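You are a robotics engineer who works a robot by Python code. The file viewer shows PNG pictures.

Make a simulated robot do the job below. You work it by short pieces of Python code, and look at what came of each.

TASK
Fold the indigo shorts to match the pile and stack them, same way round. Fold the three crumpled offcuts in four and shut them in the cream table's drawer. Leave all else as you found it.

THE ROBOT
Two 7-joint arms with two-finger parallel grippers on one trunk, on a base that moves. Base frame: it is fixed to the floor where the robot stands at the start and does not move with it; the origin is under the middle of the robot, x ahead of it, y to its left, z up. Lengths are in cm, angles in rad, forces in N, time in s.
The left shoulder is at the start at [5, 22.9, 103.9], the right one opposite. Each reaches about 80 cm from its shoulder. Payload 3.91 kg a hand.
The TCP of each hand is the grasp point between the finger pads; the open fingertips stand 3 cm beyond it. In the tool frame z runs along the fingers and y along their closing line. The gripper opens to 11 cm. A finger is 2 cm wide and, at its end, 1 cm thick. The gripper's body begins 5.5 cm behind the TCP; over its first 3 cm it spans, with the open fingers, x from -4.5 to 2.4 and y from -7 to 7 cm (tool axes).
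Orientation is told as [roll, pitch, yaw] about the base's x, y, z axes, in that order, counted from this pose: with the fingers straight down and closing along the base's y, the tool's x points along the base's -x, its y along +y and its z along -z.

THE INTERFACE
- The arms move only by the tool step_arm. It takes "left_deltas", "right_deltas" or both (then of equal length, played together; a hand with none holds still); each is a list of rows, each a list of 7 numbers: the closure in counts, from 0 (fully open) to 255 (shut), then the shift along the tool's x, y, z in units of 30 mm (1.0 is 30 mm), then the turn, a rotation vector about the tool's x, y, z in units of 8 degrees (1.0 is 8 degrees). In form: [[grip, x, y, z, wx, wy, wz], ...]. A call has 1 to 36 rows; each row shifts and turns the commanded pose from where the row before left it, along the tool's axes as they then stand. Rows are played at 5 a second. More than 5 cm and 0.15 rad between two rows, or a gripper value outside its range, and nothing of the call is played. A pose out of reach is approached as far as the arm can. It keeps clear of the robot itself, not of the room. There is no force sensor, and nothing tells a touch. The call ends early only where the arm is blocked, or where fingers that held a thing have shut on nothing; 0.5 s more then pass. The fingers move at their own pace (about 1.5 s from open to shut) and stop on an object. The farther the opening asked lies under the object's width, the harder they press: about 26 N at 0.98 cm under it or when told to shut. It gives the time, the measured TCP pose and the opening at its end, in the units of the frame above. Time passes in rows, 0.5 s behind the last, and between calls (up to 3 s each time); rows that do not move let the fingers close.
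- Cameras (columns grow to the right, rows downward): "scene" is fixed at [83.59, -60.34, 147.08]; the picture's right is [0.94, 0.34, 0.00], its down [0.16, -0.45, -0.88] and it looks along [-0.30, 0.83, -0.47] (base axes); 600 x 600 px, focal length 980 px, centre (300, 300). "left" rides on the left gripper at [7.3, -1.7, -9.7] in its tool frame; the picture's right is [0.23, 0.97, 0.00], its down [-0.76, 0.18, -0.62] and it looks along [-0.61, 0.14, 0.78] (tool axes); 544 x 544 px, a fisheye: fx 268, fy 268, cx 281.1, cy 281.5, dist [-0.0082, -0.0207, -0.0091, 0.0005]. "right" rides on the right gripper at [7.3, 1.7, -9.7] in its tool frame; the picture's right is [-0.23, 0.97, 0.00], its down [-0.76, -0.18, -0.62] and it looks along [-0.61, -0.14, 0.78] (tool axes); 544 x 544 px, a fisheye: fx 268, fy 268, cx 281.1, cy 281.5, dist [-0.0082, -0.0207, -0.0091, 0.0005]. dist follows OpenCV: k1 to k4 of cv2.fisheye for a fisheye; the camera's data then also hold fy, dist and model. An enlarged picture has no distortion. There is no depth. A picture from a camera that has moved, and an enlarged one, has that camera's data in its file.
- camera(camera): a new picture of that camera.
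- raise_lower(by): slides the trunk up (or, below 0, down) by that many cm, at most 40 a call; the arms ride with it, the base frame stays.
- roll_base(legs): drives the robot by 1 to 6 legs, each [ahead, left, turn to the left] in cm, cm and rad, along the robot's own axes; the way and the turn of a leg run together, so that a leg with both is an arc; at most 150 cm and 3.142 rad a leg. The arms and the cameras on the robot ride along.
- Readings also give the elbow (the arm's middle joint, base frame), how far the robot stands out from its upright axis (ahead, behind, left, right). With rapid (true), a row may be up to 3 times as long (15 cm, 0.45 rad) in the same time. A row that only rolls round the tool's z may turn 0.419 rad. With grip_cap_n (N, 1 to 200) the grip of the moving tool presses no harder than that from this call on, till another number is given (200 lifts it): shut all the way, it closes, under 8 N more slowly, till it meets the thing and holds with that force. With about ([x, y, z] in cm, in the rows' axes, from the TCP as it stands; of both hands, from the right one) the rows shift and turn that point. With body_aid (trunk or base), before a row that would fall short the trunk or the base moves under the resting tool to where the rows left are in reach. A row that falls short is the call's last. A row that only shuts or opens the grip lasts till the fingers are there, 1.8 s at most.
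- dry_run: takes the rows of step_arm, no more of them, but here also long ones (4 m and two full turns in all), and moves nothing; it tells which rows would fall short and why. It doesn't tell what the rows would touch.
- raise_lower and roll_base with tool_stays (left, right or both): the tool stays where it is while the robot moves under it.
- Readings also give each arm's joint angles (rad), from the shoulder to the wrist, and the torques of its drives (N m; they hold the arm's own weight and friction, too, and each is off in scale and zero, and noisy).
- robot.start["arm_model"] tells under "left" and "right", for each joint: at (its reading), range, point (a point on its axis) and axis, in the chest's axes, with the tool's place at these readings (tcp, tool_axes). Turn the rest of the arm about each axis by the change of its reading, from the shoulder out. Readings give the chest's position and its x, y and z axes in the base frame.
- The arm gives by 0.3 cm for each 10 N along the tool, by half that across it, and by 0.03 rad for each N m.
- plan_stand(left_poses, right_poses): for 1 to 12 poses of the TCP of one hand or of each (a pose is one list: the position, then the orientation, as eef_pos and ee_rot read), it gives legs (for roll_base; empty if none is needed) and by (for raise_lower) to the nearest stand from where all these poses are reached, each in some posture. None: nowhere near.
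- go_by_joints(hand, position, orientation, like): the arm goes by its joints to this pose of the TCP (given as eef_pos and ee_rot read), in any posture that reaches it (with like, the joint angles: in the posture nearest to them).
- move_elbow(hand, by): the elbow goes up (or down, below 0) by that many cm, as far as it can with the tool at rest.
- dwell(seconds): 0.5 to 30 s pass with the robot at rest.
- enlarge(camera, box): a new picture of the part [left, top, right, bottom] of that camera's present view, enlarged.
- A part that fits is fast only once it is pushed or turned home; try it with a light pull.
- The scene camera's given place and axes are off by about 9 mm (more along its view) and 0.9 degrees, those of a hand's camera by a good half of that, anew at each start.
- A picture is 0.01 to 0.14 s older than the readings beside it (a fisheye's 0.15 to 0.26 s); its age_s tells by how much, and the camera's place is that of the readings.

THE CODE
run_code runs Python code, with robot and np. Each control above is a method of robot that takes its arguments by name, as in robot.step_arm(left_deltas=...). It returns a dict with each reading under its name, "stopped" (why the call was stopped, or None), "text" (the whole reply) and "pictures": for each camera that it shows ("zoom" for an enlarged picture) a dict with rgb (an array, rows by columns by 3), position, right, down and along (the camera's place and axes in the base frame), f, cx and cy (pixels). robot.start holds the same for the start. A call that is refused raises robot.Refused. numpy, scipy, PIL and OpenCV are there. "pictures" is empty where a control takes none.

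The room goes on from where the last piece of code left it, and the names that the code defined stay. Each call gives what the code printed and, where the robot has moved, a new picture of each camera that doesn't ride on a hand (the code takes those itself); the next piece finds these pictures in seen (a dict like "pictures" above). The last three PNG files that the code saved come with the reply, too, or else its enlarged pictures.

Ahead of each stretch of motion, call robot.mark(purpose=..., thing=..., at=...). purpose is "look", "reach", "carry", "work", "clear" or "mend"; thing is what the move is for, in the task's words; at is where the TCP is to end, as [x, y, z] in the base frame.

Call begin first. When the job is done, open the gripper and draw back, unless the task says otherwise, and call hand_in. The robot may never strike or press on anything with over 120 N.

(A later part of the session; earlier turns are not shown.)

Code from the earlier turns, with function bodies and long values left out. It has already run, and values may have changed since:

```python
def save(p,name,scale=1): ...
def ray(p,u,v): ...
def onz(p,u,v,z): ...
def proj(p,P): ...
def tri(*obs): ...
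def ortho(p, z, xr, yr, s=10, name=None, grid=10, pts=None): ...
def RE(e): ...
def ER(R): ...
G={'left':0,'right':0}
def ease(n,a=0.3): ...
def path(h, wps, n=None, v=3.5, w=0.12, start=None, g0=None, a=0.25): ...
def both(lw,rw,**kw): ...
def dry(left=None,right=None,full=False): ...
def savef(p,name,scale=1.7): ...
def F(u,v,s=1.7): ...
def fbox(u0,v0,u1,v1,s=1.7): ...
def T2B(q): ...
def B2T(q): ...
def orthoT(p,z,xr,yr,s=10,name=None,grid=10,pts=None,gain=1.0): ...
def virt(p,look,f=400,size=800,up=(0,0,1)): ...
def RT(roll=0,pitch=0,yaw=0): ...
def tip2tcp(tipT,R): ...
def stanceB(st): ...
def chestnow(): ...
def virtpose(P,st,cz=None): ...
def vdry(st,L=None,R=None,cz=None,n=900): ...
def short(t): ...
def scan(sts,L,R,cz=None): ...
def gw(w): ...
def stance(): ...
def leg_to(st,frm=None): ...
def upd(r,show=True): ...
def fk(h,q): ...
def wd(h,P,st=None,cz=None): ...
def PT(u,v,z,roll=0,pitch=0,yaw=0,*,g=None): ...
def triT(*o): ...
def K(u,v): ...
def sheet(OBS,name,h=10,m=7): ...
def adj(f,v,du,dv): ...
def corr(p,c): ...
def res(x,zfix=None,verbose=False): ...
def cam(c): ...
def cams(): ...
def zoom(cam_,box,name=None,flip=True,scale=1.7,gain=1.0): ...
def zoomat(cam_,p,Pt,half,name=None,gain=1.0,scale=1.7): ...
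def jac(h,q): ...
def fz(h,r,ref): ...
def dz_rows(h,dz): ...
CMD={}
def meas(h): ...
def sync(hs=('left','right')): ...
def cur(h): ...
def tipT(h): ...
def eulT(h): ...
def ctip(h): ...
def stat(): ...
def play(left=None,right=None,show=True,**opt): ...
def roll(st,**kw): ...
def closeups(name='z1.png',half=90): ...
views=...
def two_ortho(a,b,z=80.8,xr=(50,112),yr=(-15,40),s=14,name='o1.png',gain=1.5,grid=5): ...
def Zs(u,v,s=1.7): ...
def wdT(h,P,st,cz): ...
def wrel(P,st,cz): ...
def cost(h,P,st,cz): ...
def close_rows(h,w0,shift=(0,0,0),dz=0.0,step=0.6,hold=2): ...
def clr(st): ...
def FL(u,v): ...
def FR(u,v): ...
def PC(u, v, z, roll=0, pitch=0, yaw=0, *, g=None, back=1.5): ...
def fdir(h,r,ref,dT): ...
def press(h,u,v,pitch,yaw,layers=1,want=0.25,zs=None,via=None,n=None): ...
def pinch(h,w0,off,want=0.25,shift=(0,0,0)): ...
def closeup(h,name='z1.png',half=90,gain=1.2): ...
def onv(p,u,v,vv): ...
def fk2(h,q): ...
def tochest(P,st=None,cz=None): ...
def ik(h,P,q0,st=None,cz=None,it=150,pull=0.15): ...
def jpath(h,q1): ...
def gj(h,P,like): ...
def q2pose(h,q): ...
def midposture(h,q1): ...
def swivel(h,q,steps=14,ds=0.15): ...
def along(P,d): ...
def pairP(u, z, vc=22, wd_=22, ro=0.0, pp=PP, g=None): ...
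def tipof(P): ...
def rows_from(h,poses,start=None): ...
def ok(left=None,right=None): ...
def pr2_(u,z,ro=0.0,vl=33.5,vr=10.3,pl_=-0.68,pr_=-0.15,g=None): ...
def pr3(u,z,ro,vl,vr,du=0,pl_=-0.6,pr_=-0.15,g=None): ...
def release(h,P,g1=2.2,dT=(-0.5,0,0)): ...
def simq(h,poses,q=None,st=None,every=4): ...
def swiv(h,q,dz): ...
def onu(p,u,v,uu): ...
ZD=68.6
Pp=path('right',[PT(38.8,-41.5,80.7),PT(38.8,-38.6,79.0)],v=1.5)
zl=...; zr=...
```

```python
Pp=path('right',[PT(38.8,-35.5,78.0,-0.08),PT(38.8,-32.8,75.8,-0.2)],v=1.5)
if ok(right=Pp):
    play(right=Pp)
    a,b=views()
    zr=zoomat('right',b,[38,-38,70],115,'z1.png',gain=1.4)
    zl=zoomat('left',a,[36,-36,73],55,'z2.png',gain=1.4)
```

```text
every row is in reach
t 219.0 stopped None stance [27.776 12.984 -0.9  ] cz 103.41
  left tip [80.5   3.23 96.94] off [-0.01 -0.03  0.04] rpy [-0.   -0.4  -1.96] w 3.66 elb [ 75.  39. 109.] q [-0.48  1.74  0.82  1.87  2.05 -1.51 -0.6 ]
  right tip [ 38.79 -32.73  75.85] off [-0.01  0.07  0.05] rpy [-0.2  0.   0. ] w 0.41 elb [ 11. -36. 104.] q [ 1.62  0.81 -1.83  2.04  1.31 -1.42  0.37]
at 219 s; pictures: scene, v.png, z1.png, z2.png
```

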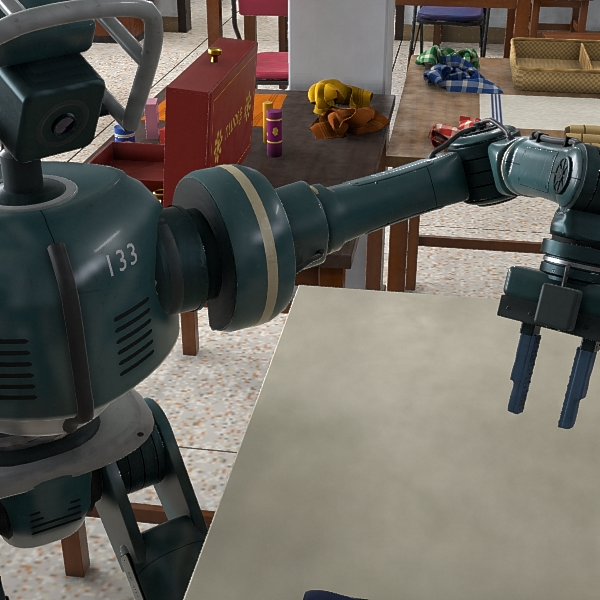

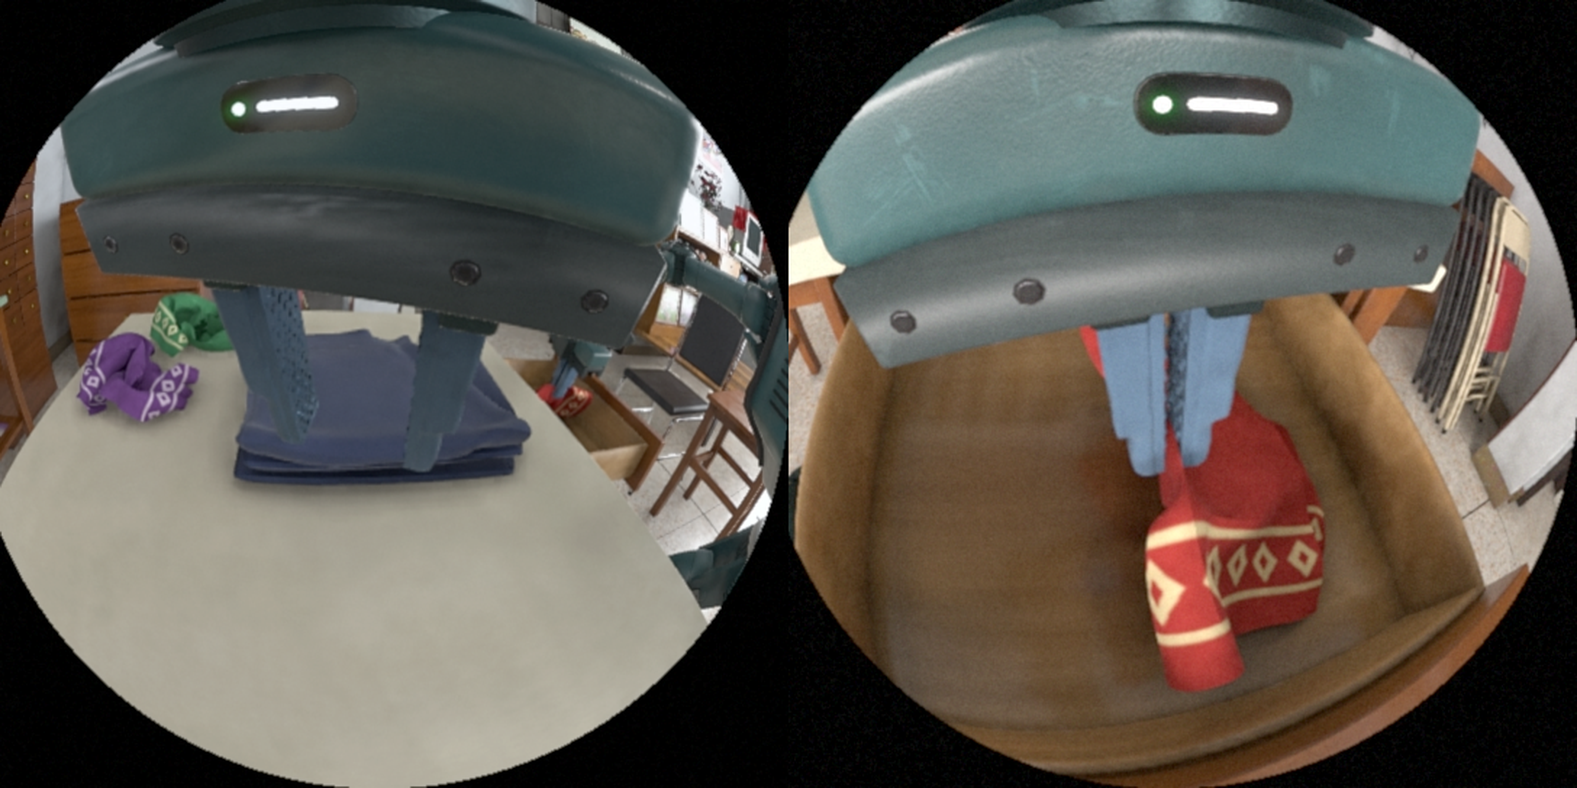

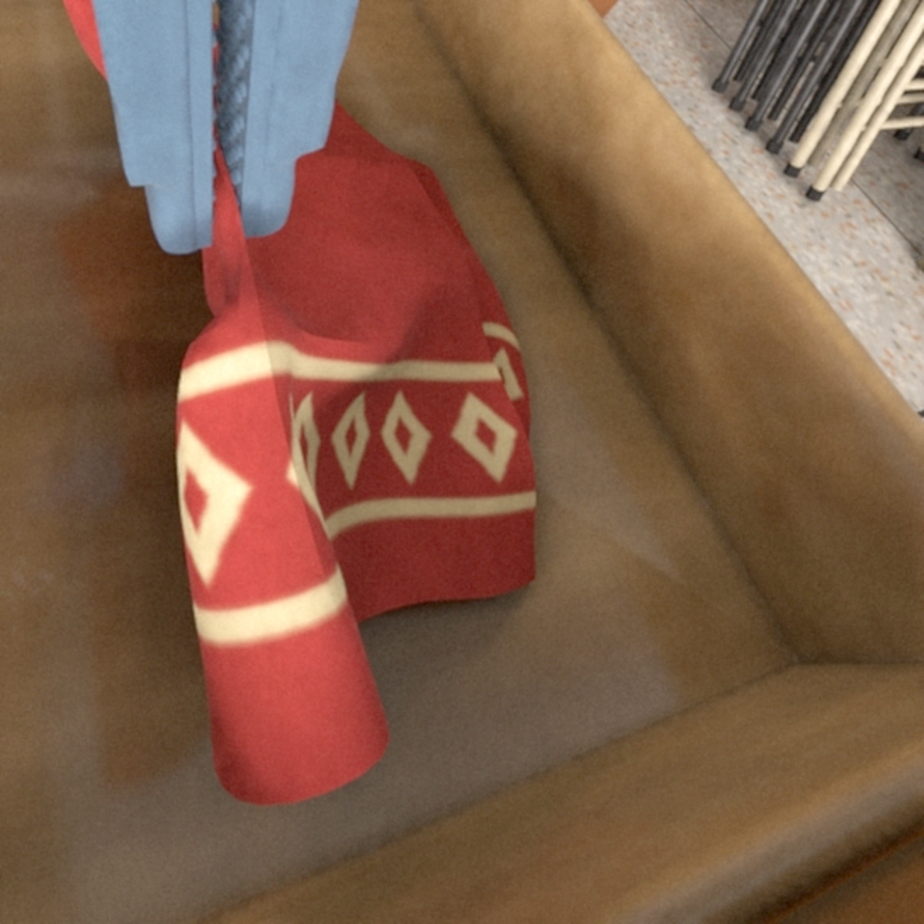

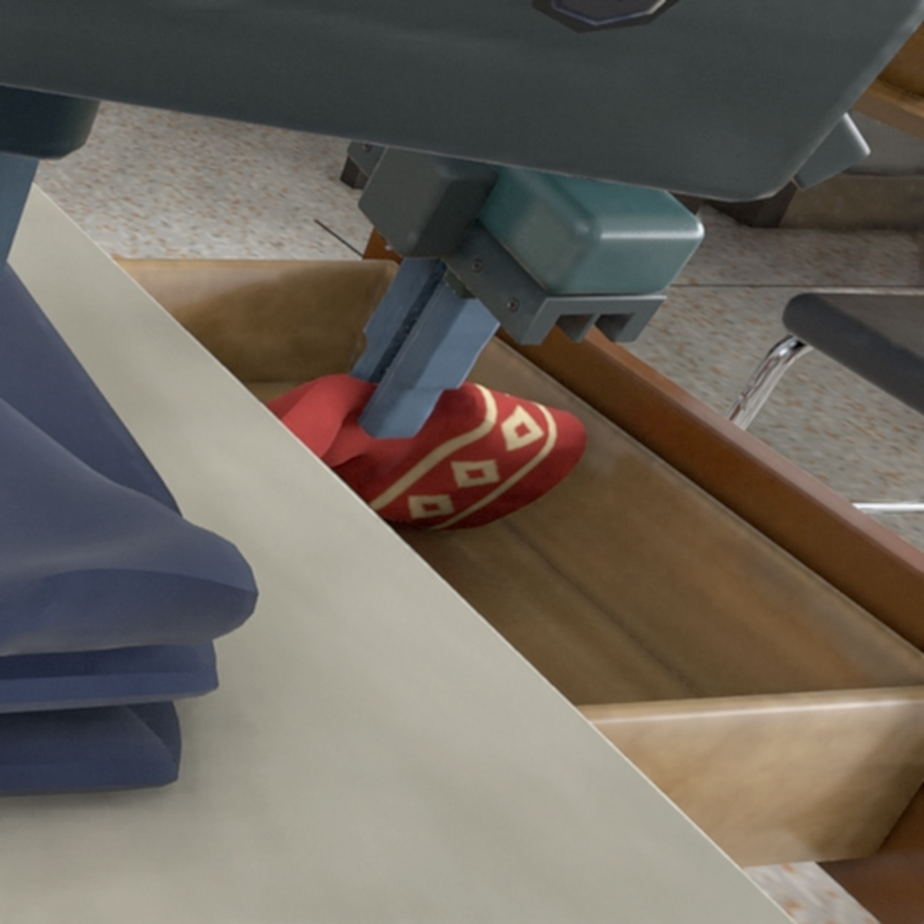

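```python
for px in [(535,580),(520,345),(430,170),(340,105),(795,660)]:
    print(px,[B2T(onz(zr,*F(*px),zz)).round(1) for zz in (68.7,69.5)])
Pp=path('right',[PT(38.8,-31.6,73.3,-0.33),PT(38.8,-31.0,70.6,-0.48)],v=1.5)
ok(right=Pp)
# clearance of the gripper body's low corner over the drawer's left wall
for P in (PT(38.8,-31.0,70.6,-0.48),PT(38.8,-28.0,70.8,-0.48)):
    print([B2T(P[0]+P[1].apply([x,y,-5.5])).round(1) for x in(-4.5,2.4) for y in (7,)], B2T(P[0]+P[1].apply([7.3,1.7,-9.7])).round(1))
```

```text
(535, 580) [array([ 31.2, -40.9,  68.7]), array([ 31.2, -40.4,  69.5])]
(520, 345) [array([ 36.6, -43.7,  68.7]), array([ 36.4, -43.1,  69.5])]
(430, 170) [array([ 43.1, -43.6,  68.7]), array([ 42.7, -43. ,  69.5])]
(340, 105) [array([ 46.4, -41.1,  68.7]), array([ 45.8, -40.6,  69.5])]
(795, 660) [array([ 28.1, -47. ,  68.7]), array([ 28.3, -46.3,  69.5])]
every row is in reach
[array([ 43.3, -20.9,  74.9]), array([ 36.4, -20.9,  74.9])] [ 31.5 -23.6  81.1]
[array([ 43.3, -17.9,  75.1]), array([ 36.4, -17.9,  75.1])] [ 31.5 -20.6  81.3]
at 219 s; pictures: scene
```

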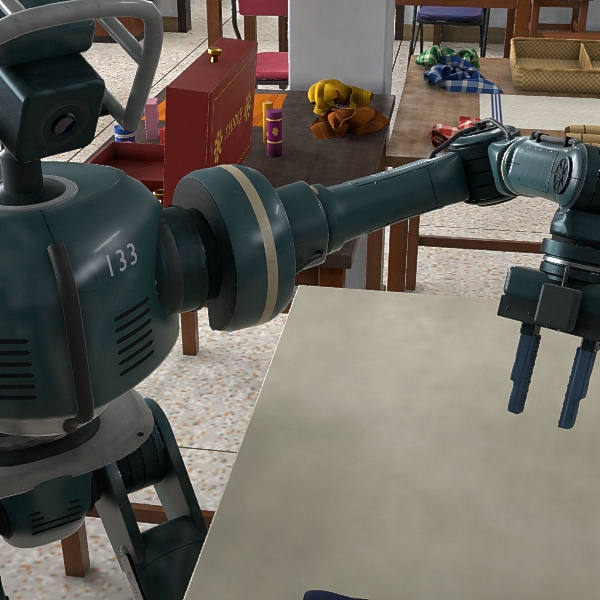

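```python
Pe=PT(38.8,-31.0,70.5,-0.3)
Pp=path('right',[PT(38.8,-31.6,73.3,-0.27),Pe],v=1.5)
Pr=[PT(38.8,-30.7,70.6,-0.3,g=gw(1.3)),PT(38.8,-30.2,70.9,-0.3,g=gw(2.0)),PT(38.8,-29.2,71.6,-0.3,g=gw(2.4)),PT(38.8,-27.8,72.8,-0.3,g=gw(2.4))]
Pu=path('right',[PT(38.8,-27,77,-0.2),PT(39,-29,88,0,0,0,g=gw(3.0))],start=Pr[-1][:2],g0=Pr[-1][2],v=3)
if ok(right=Pp+Pr+Pu):
    play(right=Pp,show=False)
    robot.mark(purpose='clear',thing='red offcut in the drawer',at=[float(x) for x in Pu[-1][0]])
    play(right=Pr+Pu)
    a,b=views()
    zr=zoomat('right',b,[38,-35,70],95,'z1.png',gain=1.4)
    orthoT(zr,69.5,(26,52),(-52,-16),s=25,name='o1.png',grid=5,gain=1.4)
```

```text
every row is in reach
t 223.6 stopped None stance [27.802 12.958 -0.9  ] cz 103.66
  left tip [80.51  3.22 96.92] off [ 0.   -0.04  0.02] rpy [-0.   -0.4  -1.96] w 3.66 elb [ 75.  39. 109.] q [-0.48  1.74  0.82  1.87  2.05 -1.5  -0.6 ]
  right tip [ 39.05 -28.96  88.04] off [0.05 0.04 0.04] rpy [-0.   -0.01  0.  ] w 3.03 elb [ 10. -36. 108.] q [ 1.77  0.83 -1.59  2.02  1.74 -1.62  0.29]
at 224 s; pictures: scene, v.png, z1.png, o1.png
```

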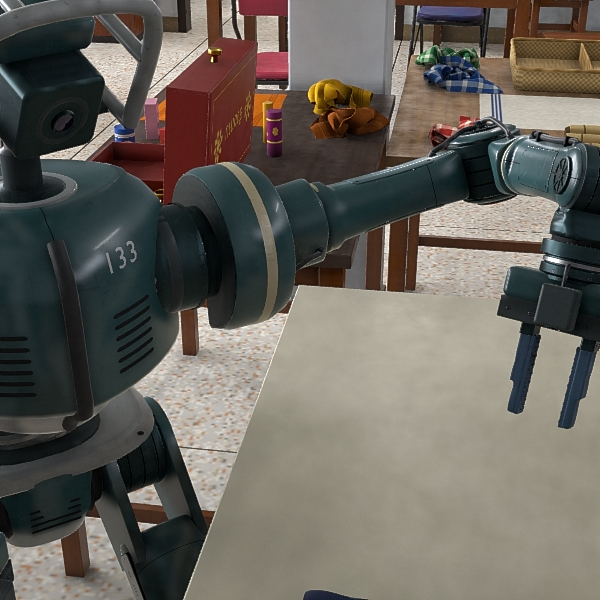

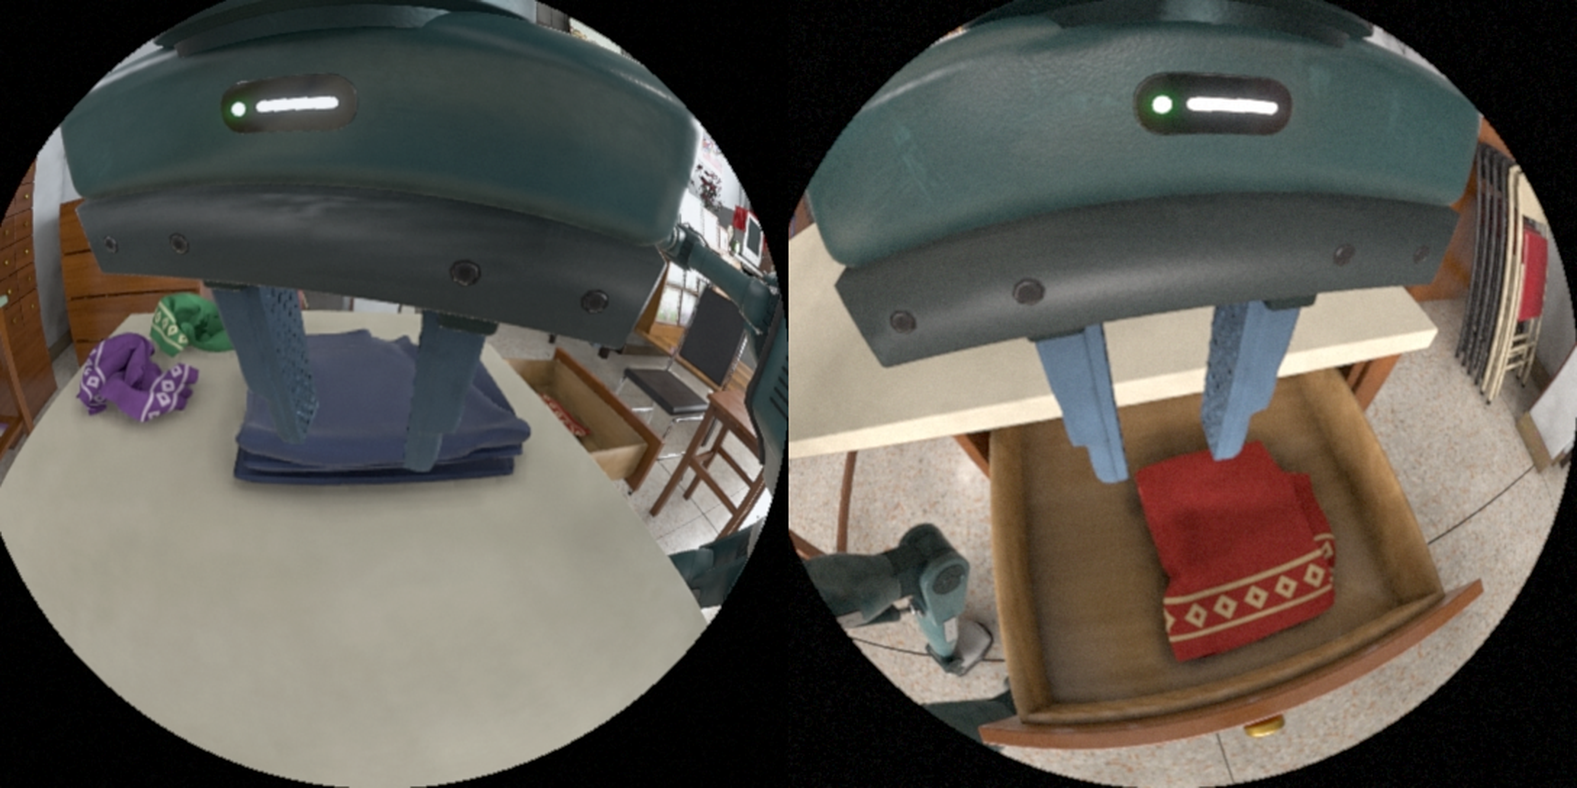

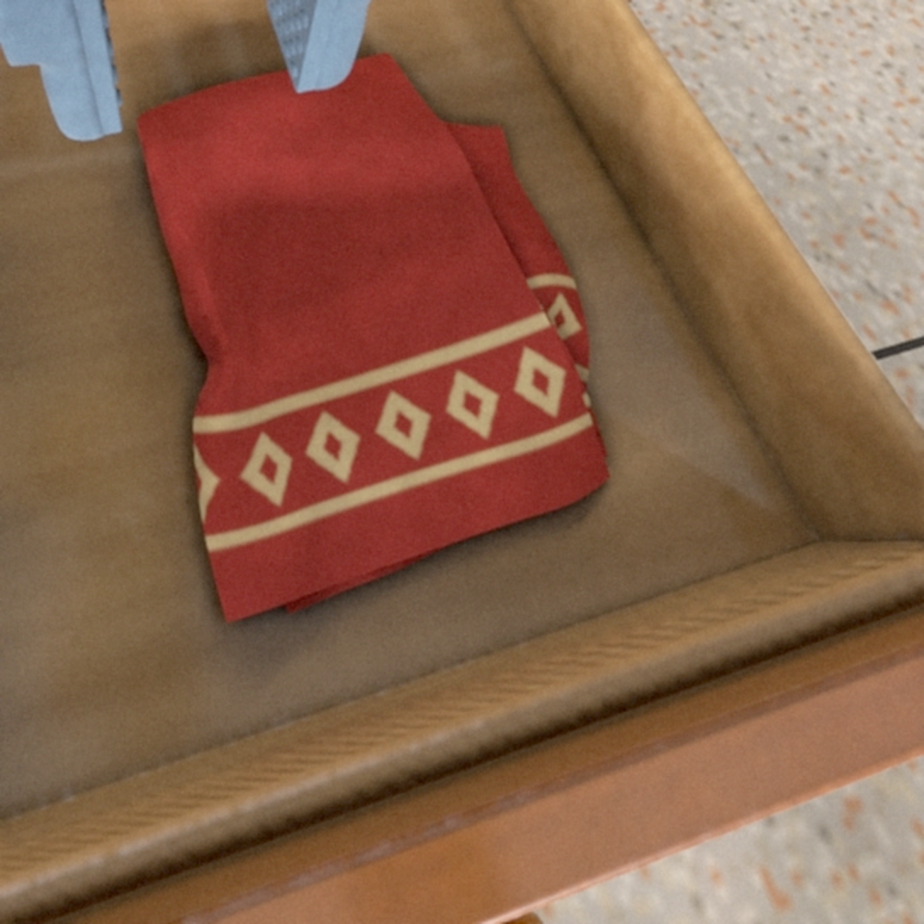

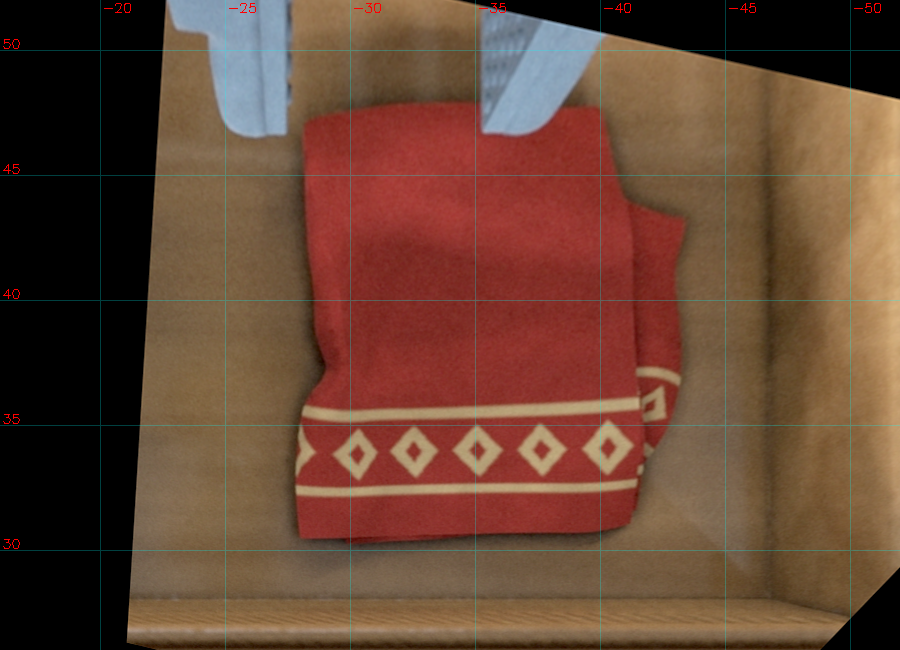

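```python
Ph=PT(39.2,-28.6,ZD+2.6,-0.1,g=gw(4.0))
robot.mark(purpose='mend',thing='red offcut, tucked lower flap',at=[float(x) for x in PT(39.2,-28.6,ZD+0.2,-0.1)[0]])
Pp=path('right',[Ph],v=3.0)
if ok(right=Pp):
    play(right=Pp)
    b2=cam('right')
    z2=zoomat('right',b2,[39,-31,69],120,'z1.png',gain=1.4)
    orthoT(b2,69.3,(26,52),(-48,-16),s=25,name='o1.png',grid=5,gain=1.4)
```

```text
every row is in reach
t 225.7 stopped None stance [27.79 12.95 -0.9 ] cz 103.65
  left tip [80.5   3.22 96.92] off [-0.01 -0.04  0.02] rpy [-0.   -0.4  -1.96] w 3.66 elb [ 75.  39. 109.] q [-0.48  1.74  0.82  1.87  2.05 -1.5  -0.6 ]
  right tip [ 39.2  -28.58  71.11] off [-0.    0.02 -0.09] rpy [-0.1  0.  -0. ] w 4.07 elb [ 12. -36. 101.] q [ 1.47  0.76 -1.82  2.04  1.27 -1.36  0.43]
at 226 s; pictures: scene, z1.png, o1.png
```

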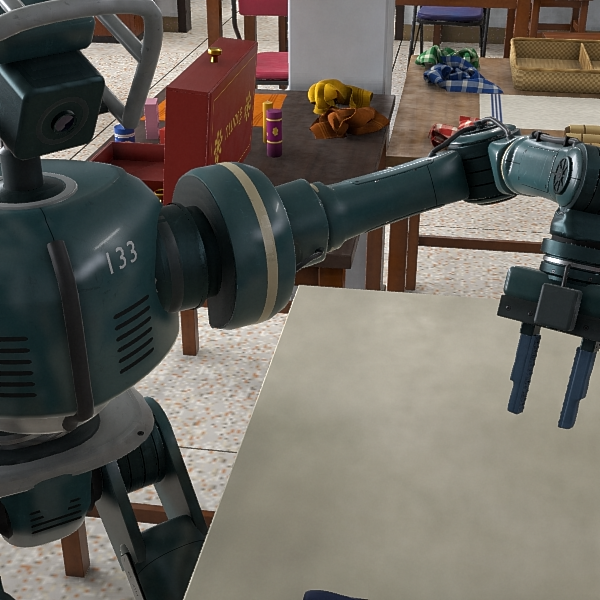

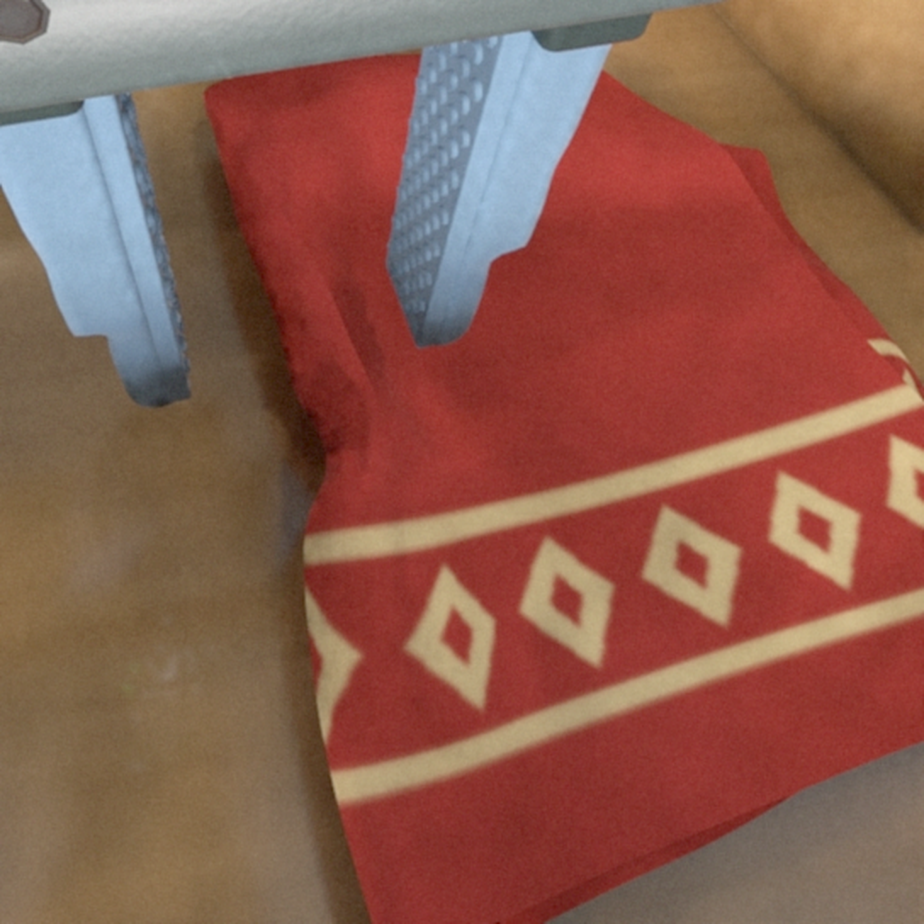

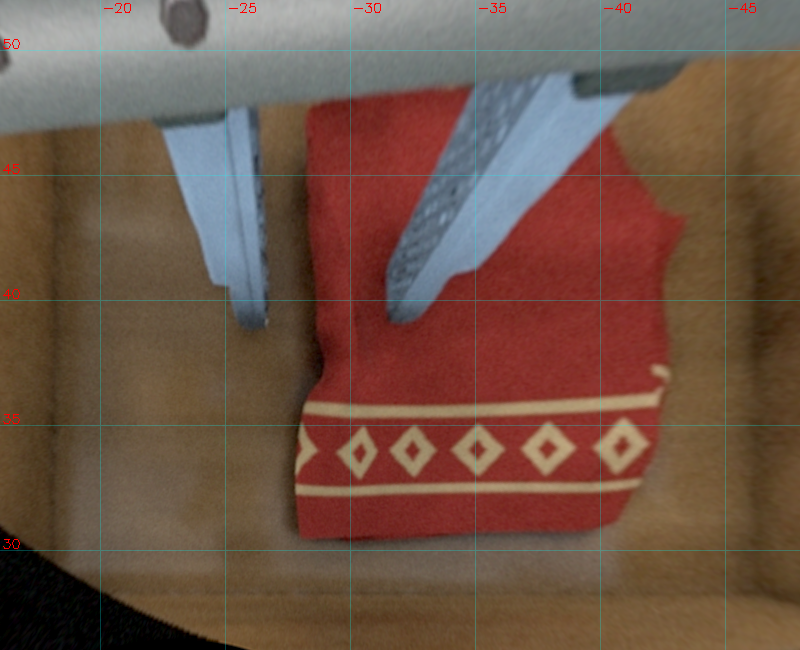

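```python
Pp=path('right',[PT(39.2,-28.9,ZD+0.45,-0.1)],n=3)
play(right=Pp,show=False)
for i in range(7):
    off=(tipT('right')-ctip('right'))[2]; print('off',round(off,2),'tip z',tipT('right')[2].round(2))
    if off>0.13: break
    p,R=CMD['right']; play(right=[(p-[0,0,0.25],R,G['right'])],show=False)
if off>0.13:
    pinch('right',4.0,off,want=0.22,shift=(0,-1.7,0.0))
    b2=cam('right'); z2=zoomat('right',b2,[39,-32,69],120,'z1.png',gain=1.4)
```

```text
off 0.05 tip z 69.1
off 0.13 tip z 68.93
t 229.2 stopped None stance [27.758 12.997 -0.9  ] cz 103.87
  left tip [80.49  3.25 96.92] off [-0.01 -0.01  0.02] rpy [-0.   -0.4  -1.96] w 3.66 elb [ 75.  39. 109.] q [-0.48  1.74  0.81  1.88  2.05 -1.5  -0.6 ]
  right tip [ 39.25 -30.46  69.02] off [0.08 0.14 0.3 ] rpy [-0.1 -0.  -0. ] w 0.33 elb [ 12. -36. 100.] q [ 1.44  0.77 -1.85  1.96  1.23 -1.3   0.37]
at 229 s; pictures: scene, z1.png
```

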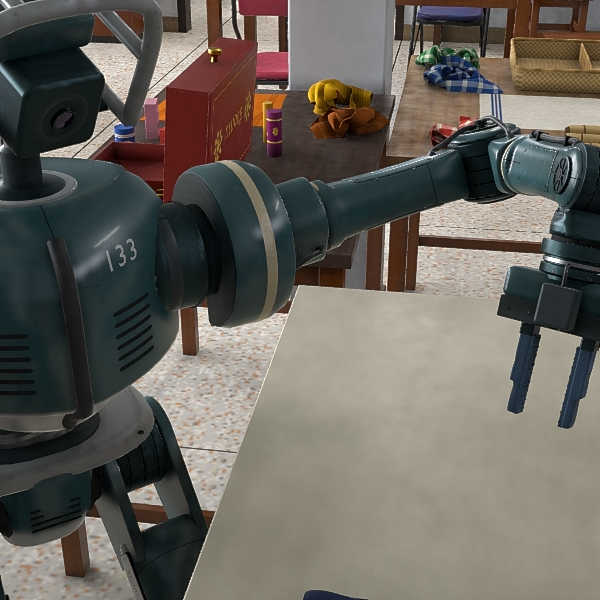

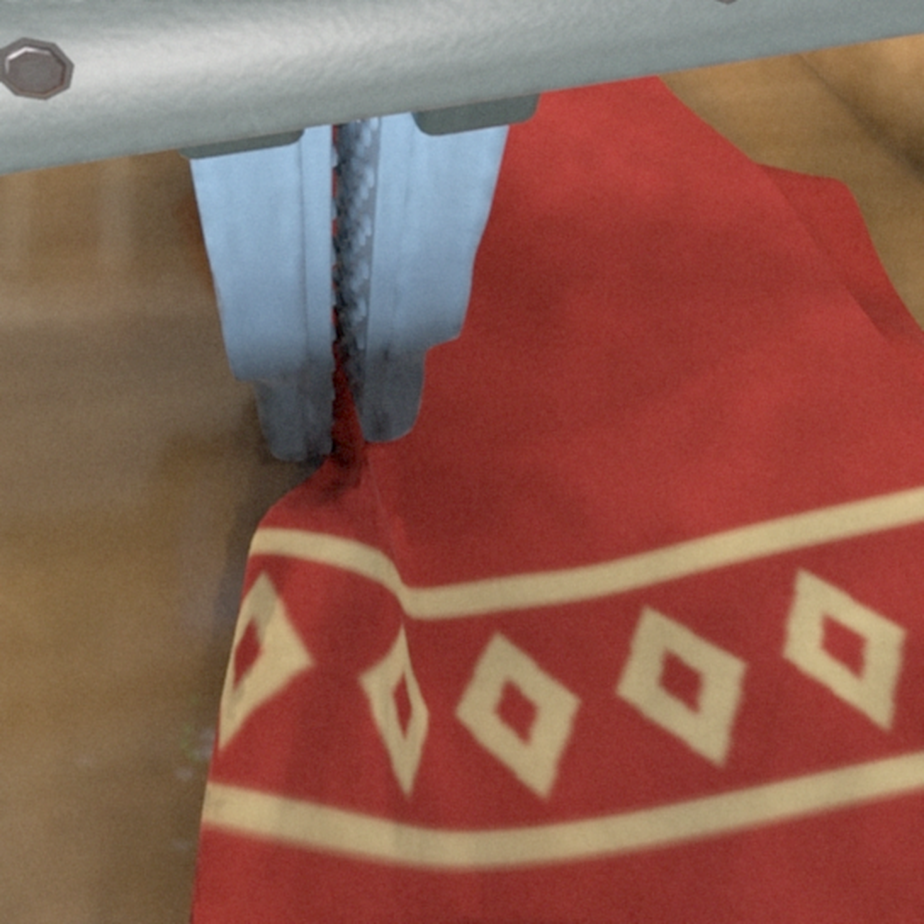

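```python
robot.mark(purpose='mend',thing='red offcut, tucked lower flap',at=[float(x) for x in PT(38.7,-29,84.5)[0]])
Pp=path('right',[PT(38.9,-31.5,74,-0.05),PT(38.7,-31,80),PT(38.7,-29,84.5)],v=2.5)
if ok(right=Pp):
    play(right=Pp)
    a,b=views()
    zr=zoomat('right',b,[38,-30,74],105,'z1.png',gain=1.4)
    zl=zoomat('left',a,[38,-29,79],55,'z2.png',gain=1.4)
```

```text
every row is in reach
t 231.4 stopped None stance [27.778 12.942 -0.9  ] cz 103.72
  left tip [80.5   3.21 96.92] off [ 0.   -0.05  0.02] rpy [-0.   -0.4  -1.96] w 3.66 elb [ 75.  39. 109.] q [-0.48  1.74  0.82  1.87  2.05 -1.5  -0.6 ]
  right tip [ 38.63 -28.95  84.51] off [-0.07  0.05  0.01] rpy [-0. -0. -0.] w 0.33 elb [  9. -36. 107.] q [ 1.71  0.85 -1.64  2.05  1.67 -1.56  0.3 ]
at 234 s; pictures: scene, v.png, z1.png, z2.png
```

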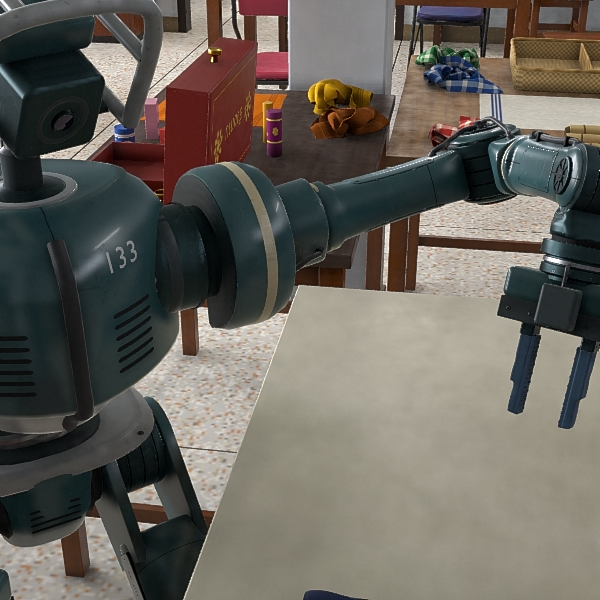

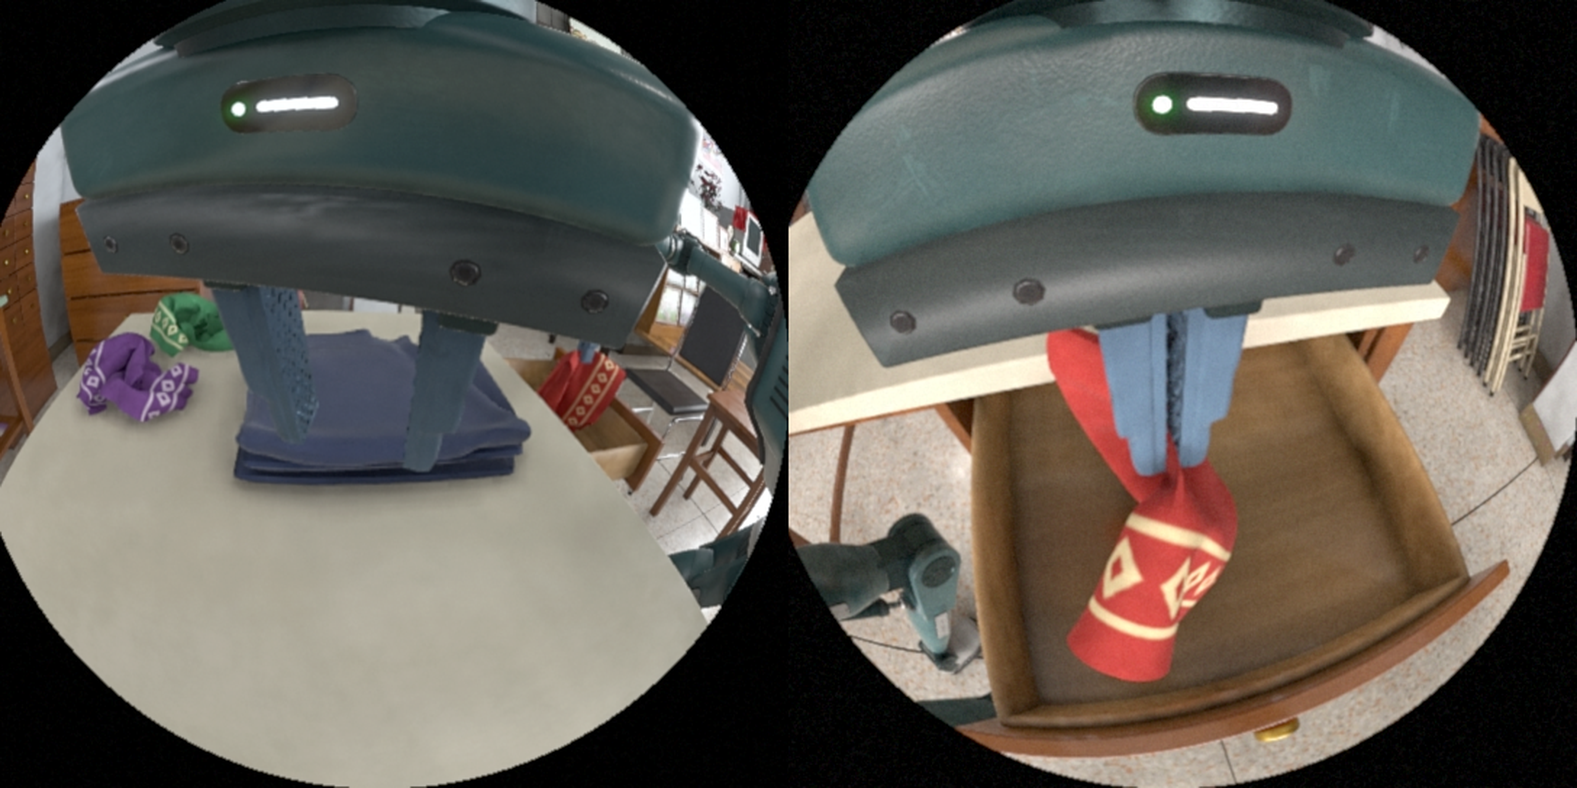

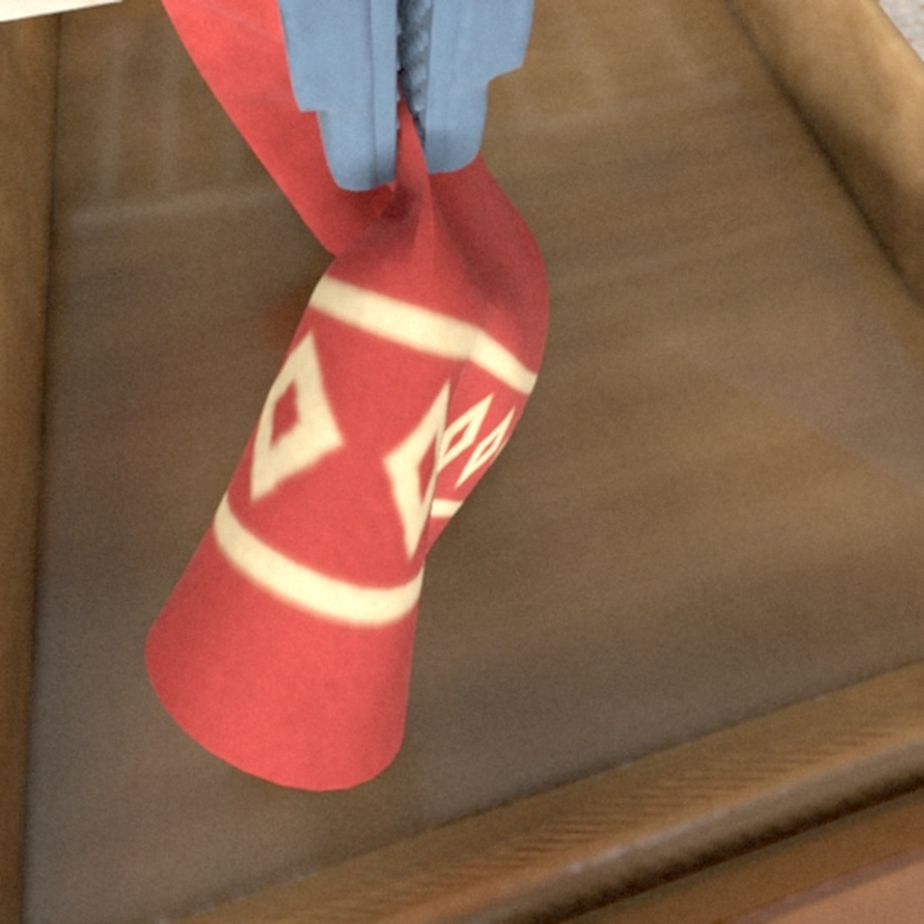

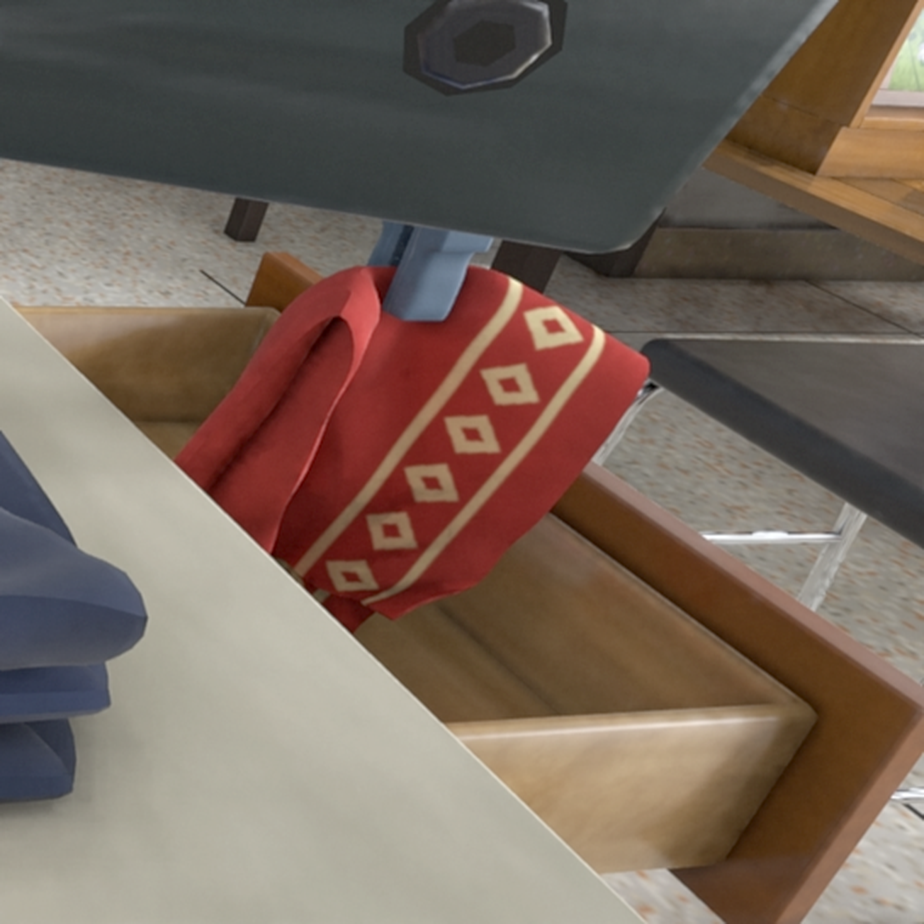

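```python
robot.mark(purpose='carry',thing='red offcut into the drawer',at=[float(x) for x in PT(38.8,-42.5,70.6,0.3)[0]])
Pp=path('right',[PT(38.7,-29.6,81.8,0.03),PT(38.7,-33,79.3,0.15),PT(38.7,-38,75.7,0.28),PT(38.8,-41.3,72.6,0.3),PT(38.8,-42.5,70.6,0.3)],v=2.0)
if ok(right=Pp):
    play(right=Pp)
    a,b=views()
    zr=zoomat('right',b,[38,-38,70],125,'z1.png',gain=1.4)
```

```text
every row is in reach
t 236.8 stopped None stance [27.778 12.942 -0.9  ] cz 103.68
  left tip [80.5   3.21 96.89] off [ 0.   -0.05 -0.01] rpy [-0.   -0.4  -1.96] w 3.66 elb [ 75.  39. 109.] q [-0.48  1.74  0.82  1.87  2.05 -1.5  -0.6 ]
  right tip [ 38.83 -42.46  70.58] off [ 0.03  0.04 -0.02] rpy [ 0.3 -0.   0. ] w 0.33 elb [ 13. -36. 100.] q [ 1.41  0.73 -1.7   1.23  1.82 -1.42 -0.45]
at 237 s; pictures: scene, v.png, z1.png
```

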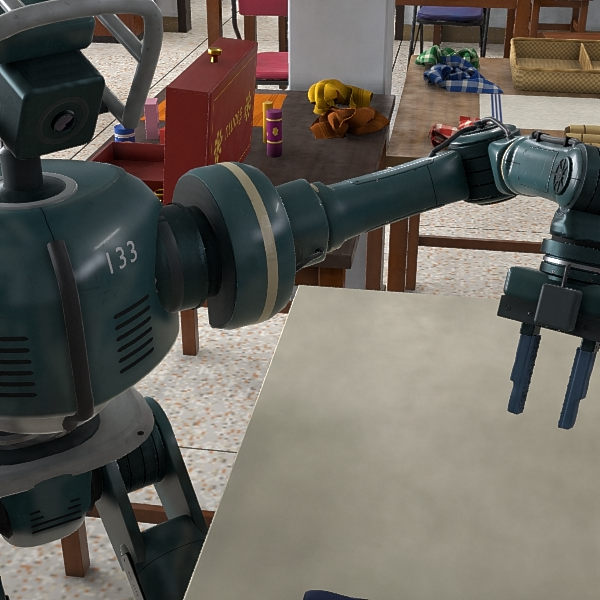

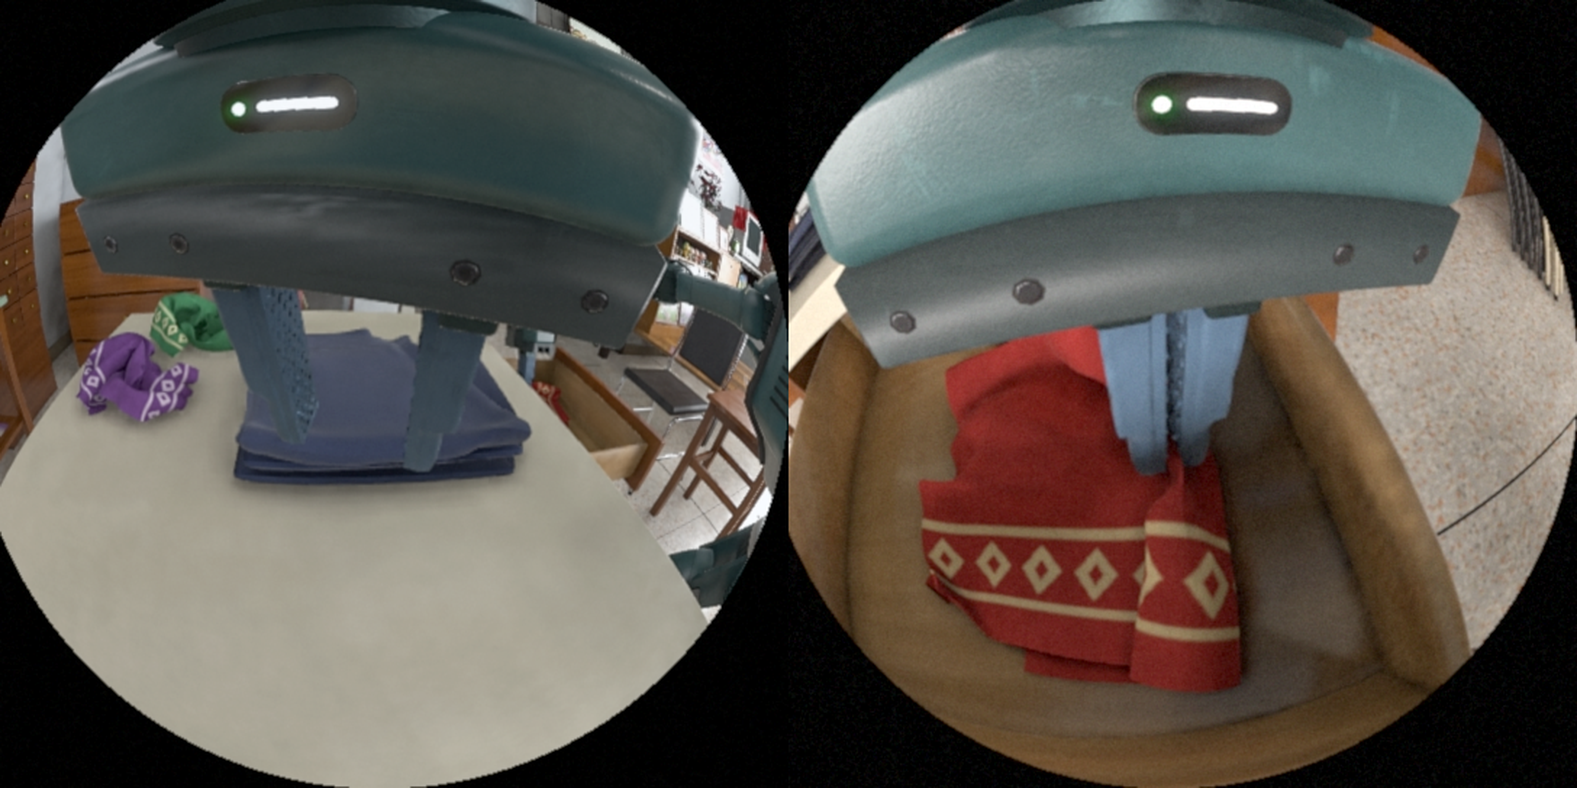

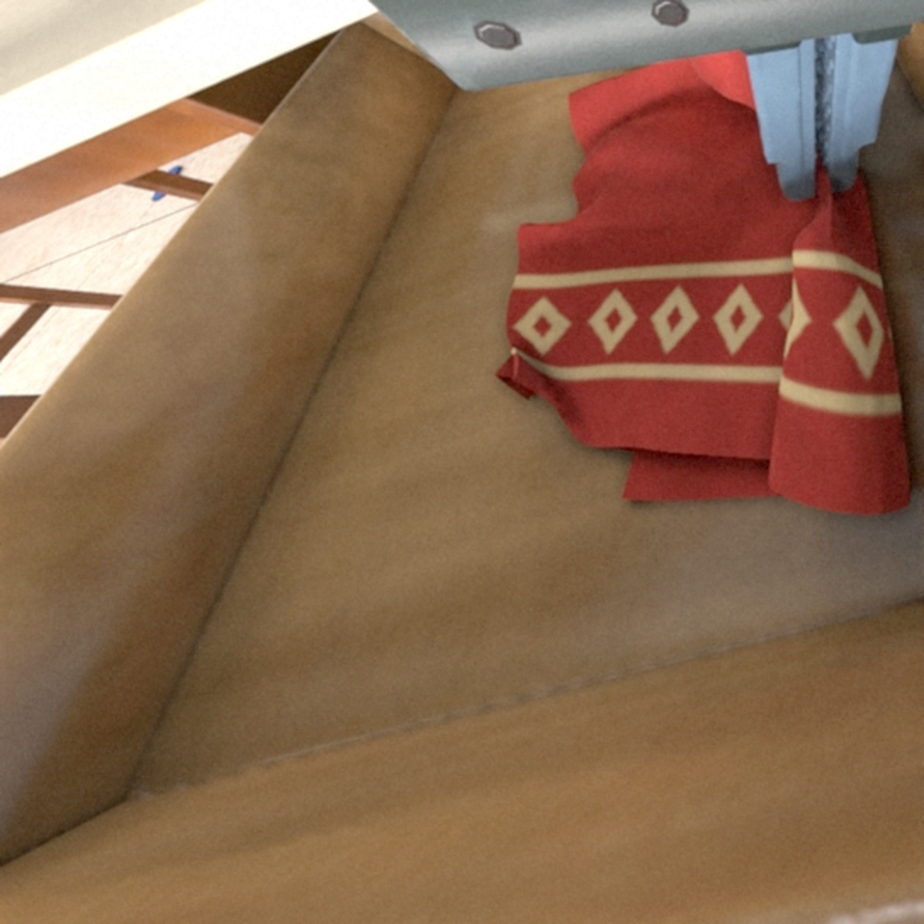

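```python
z3=zoomat('right',b,[39,-34,69.5],70,'z2.png',gain=1.5)
orthoT([b,zr,z3],69.2,(26,52),(-50,-20),s=30,name='o1.png',grid=5,gain=1.4)
```

```text
at 237 s; pictures: z2.png, o1.png
```

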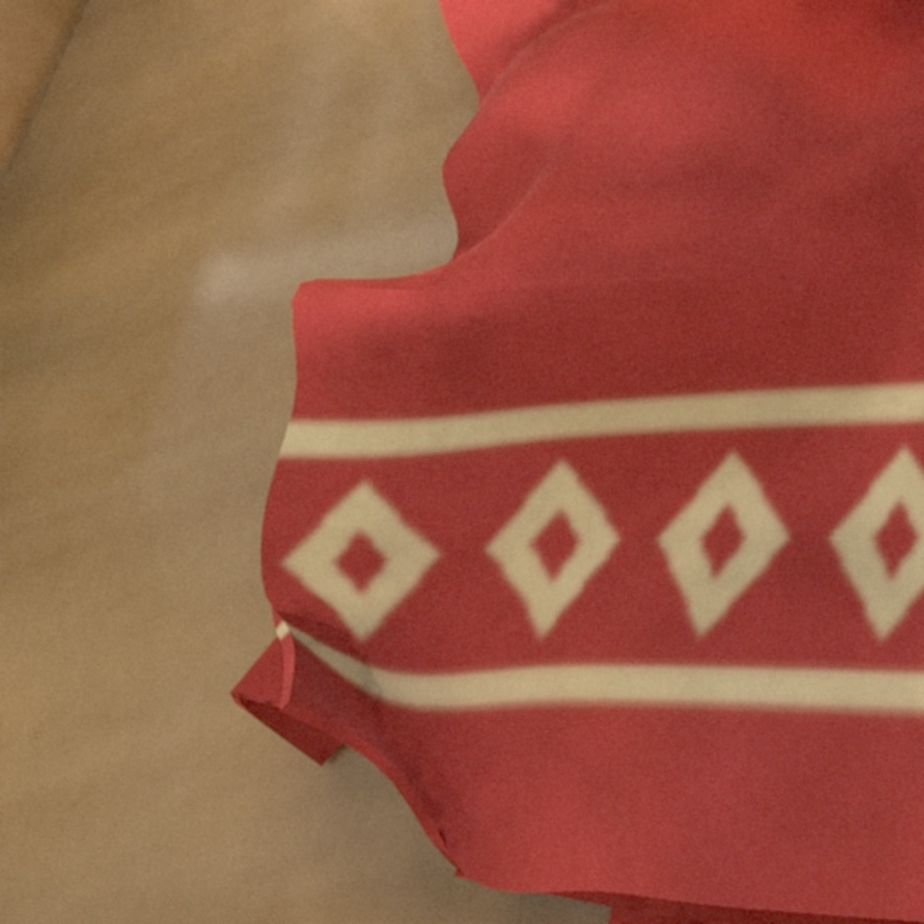

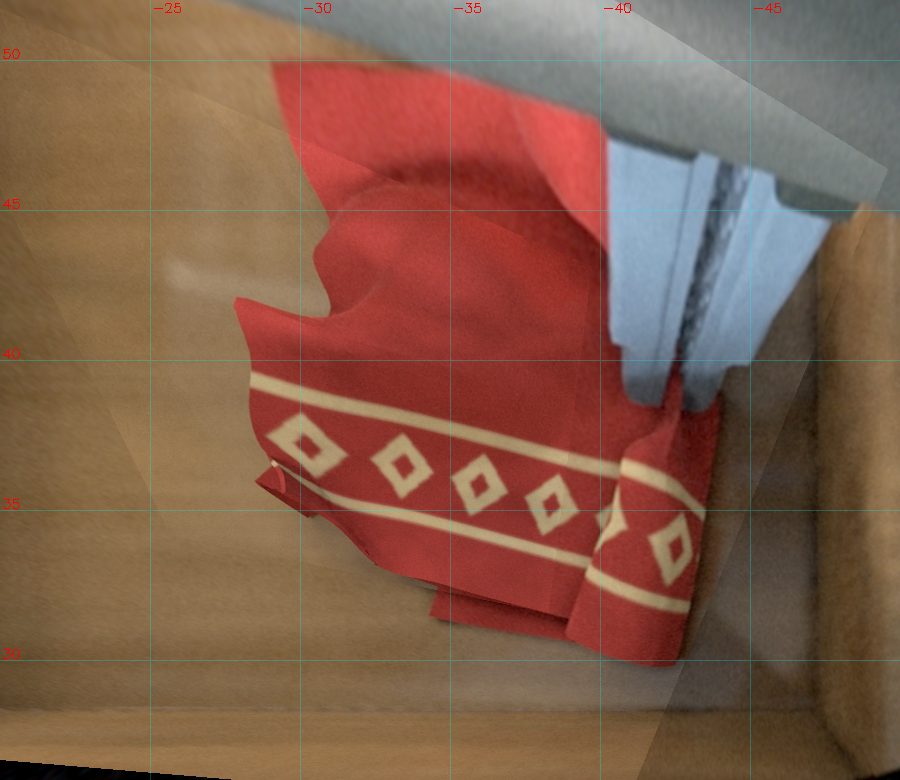

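```python
Pr=[PT(38.8,-42.8,70.6,0.3,g=gw(1.3)),PT(38.8,-43.2,70.9,0.3,g=gw(2.0)),PT(38.8,-44.0,71.7,0.3,g=gw(2.2)),PT(38.8,-44.8,73.0,0.3,g=gw(2.2))]
Pu=path('right',[PT(38.8,-44.5,76.5,0.2),PT(39,-41,82,0,0,0,g=gw(4.6))],start=Pr[-1][:2],g0=Pr[-1][2],v=3)
robot.mark(purpose='clear',thing='red offcut in the drawer',at=[float(x) for x in Pu[-1][0]])
if ok(right=Pr+Pu):
    play(right=Pr+Pu)
    a,b=views()
    zr=zoomat('right',b,[38,-37,70],105,'z1.png',gain=1.4)
    orthoT([b,zr],69.3,(26,52),(-50,-20),s=30,name='o1.png',grid=5,gain=1.4)
```

```text
every row is in reach
t 239.1 stopped None stance [27.788 12.94  -0.9  ] cz 103.75
  left tip [80.51  3.19 96.9 ] off [ 0.01 -0.06  0.  ] rpy [-0.   -0.4  -1.96] w 3.66 elb [ 75.  39. 109.] q [-0.48  1.74  0.82  1.87  2.05 -1.5  -0.6 ]
  right tip [ 38.99 -41.02  82.  ] off [-0.01 -0.02  0.  ] rpy [-0. -0.  0.] w 4.59 elb [  9. -36. 106.] q [ 1.67  0.85 -1.7   1.66  1.63 -1.5  -0.1 ]
at 239 s; pictures: scene, v.png, z1.png, o1.png
```

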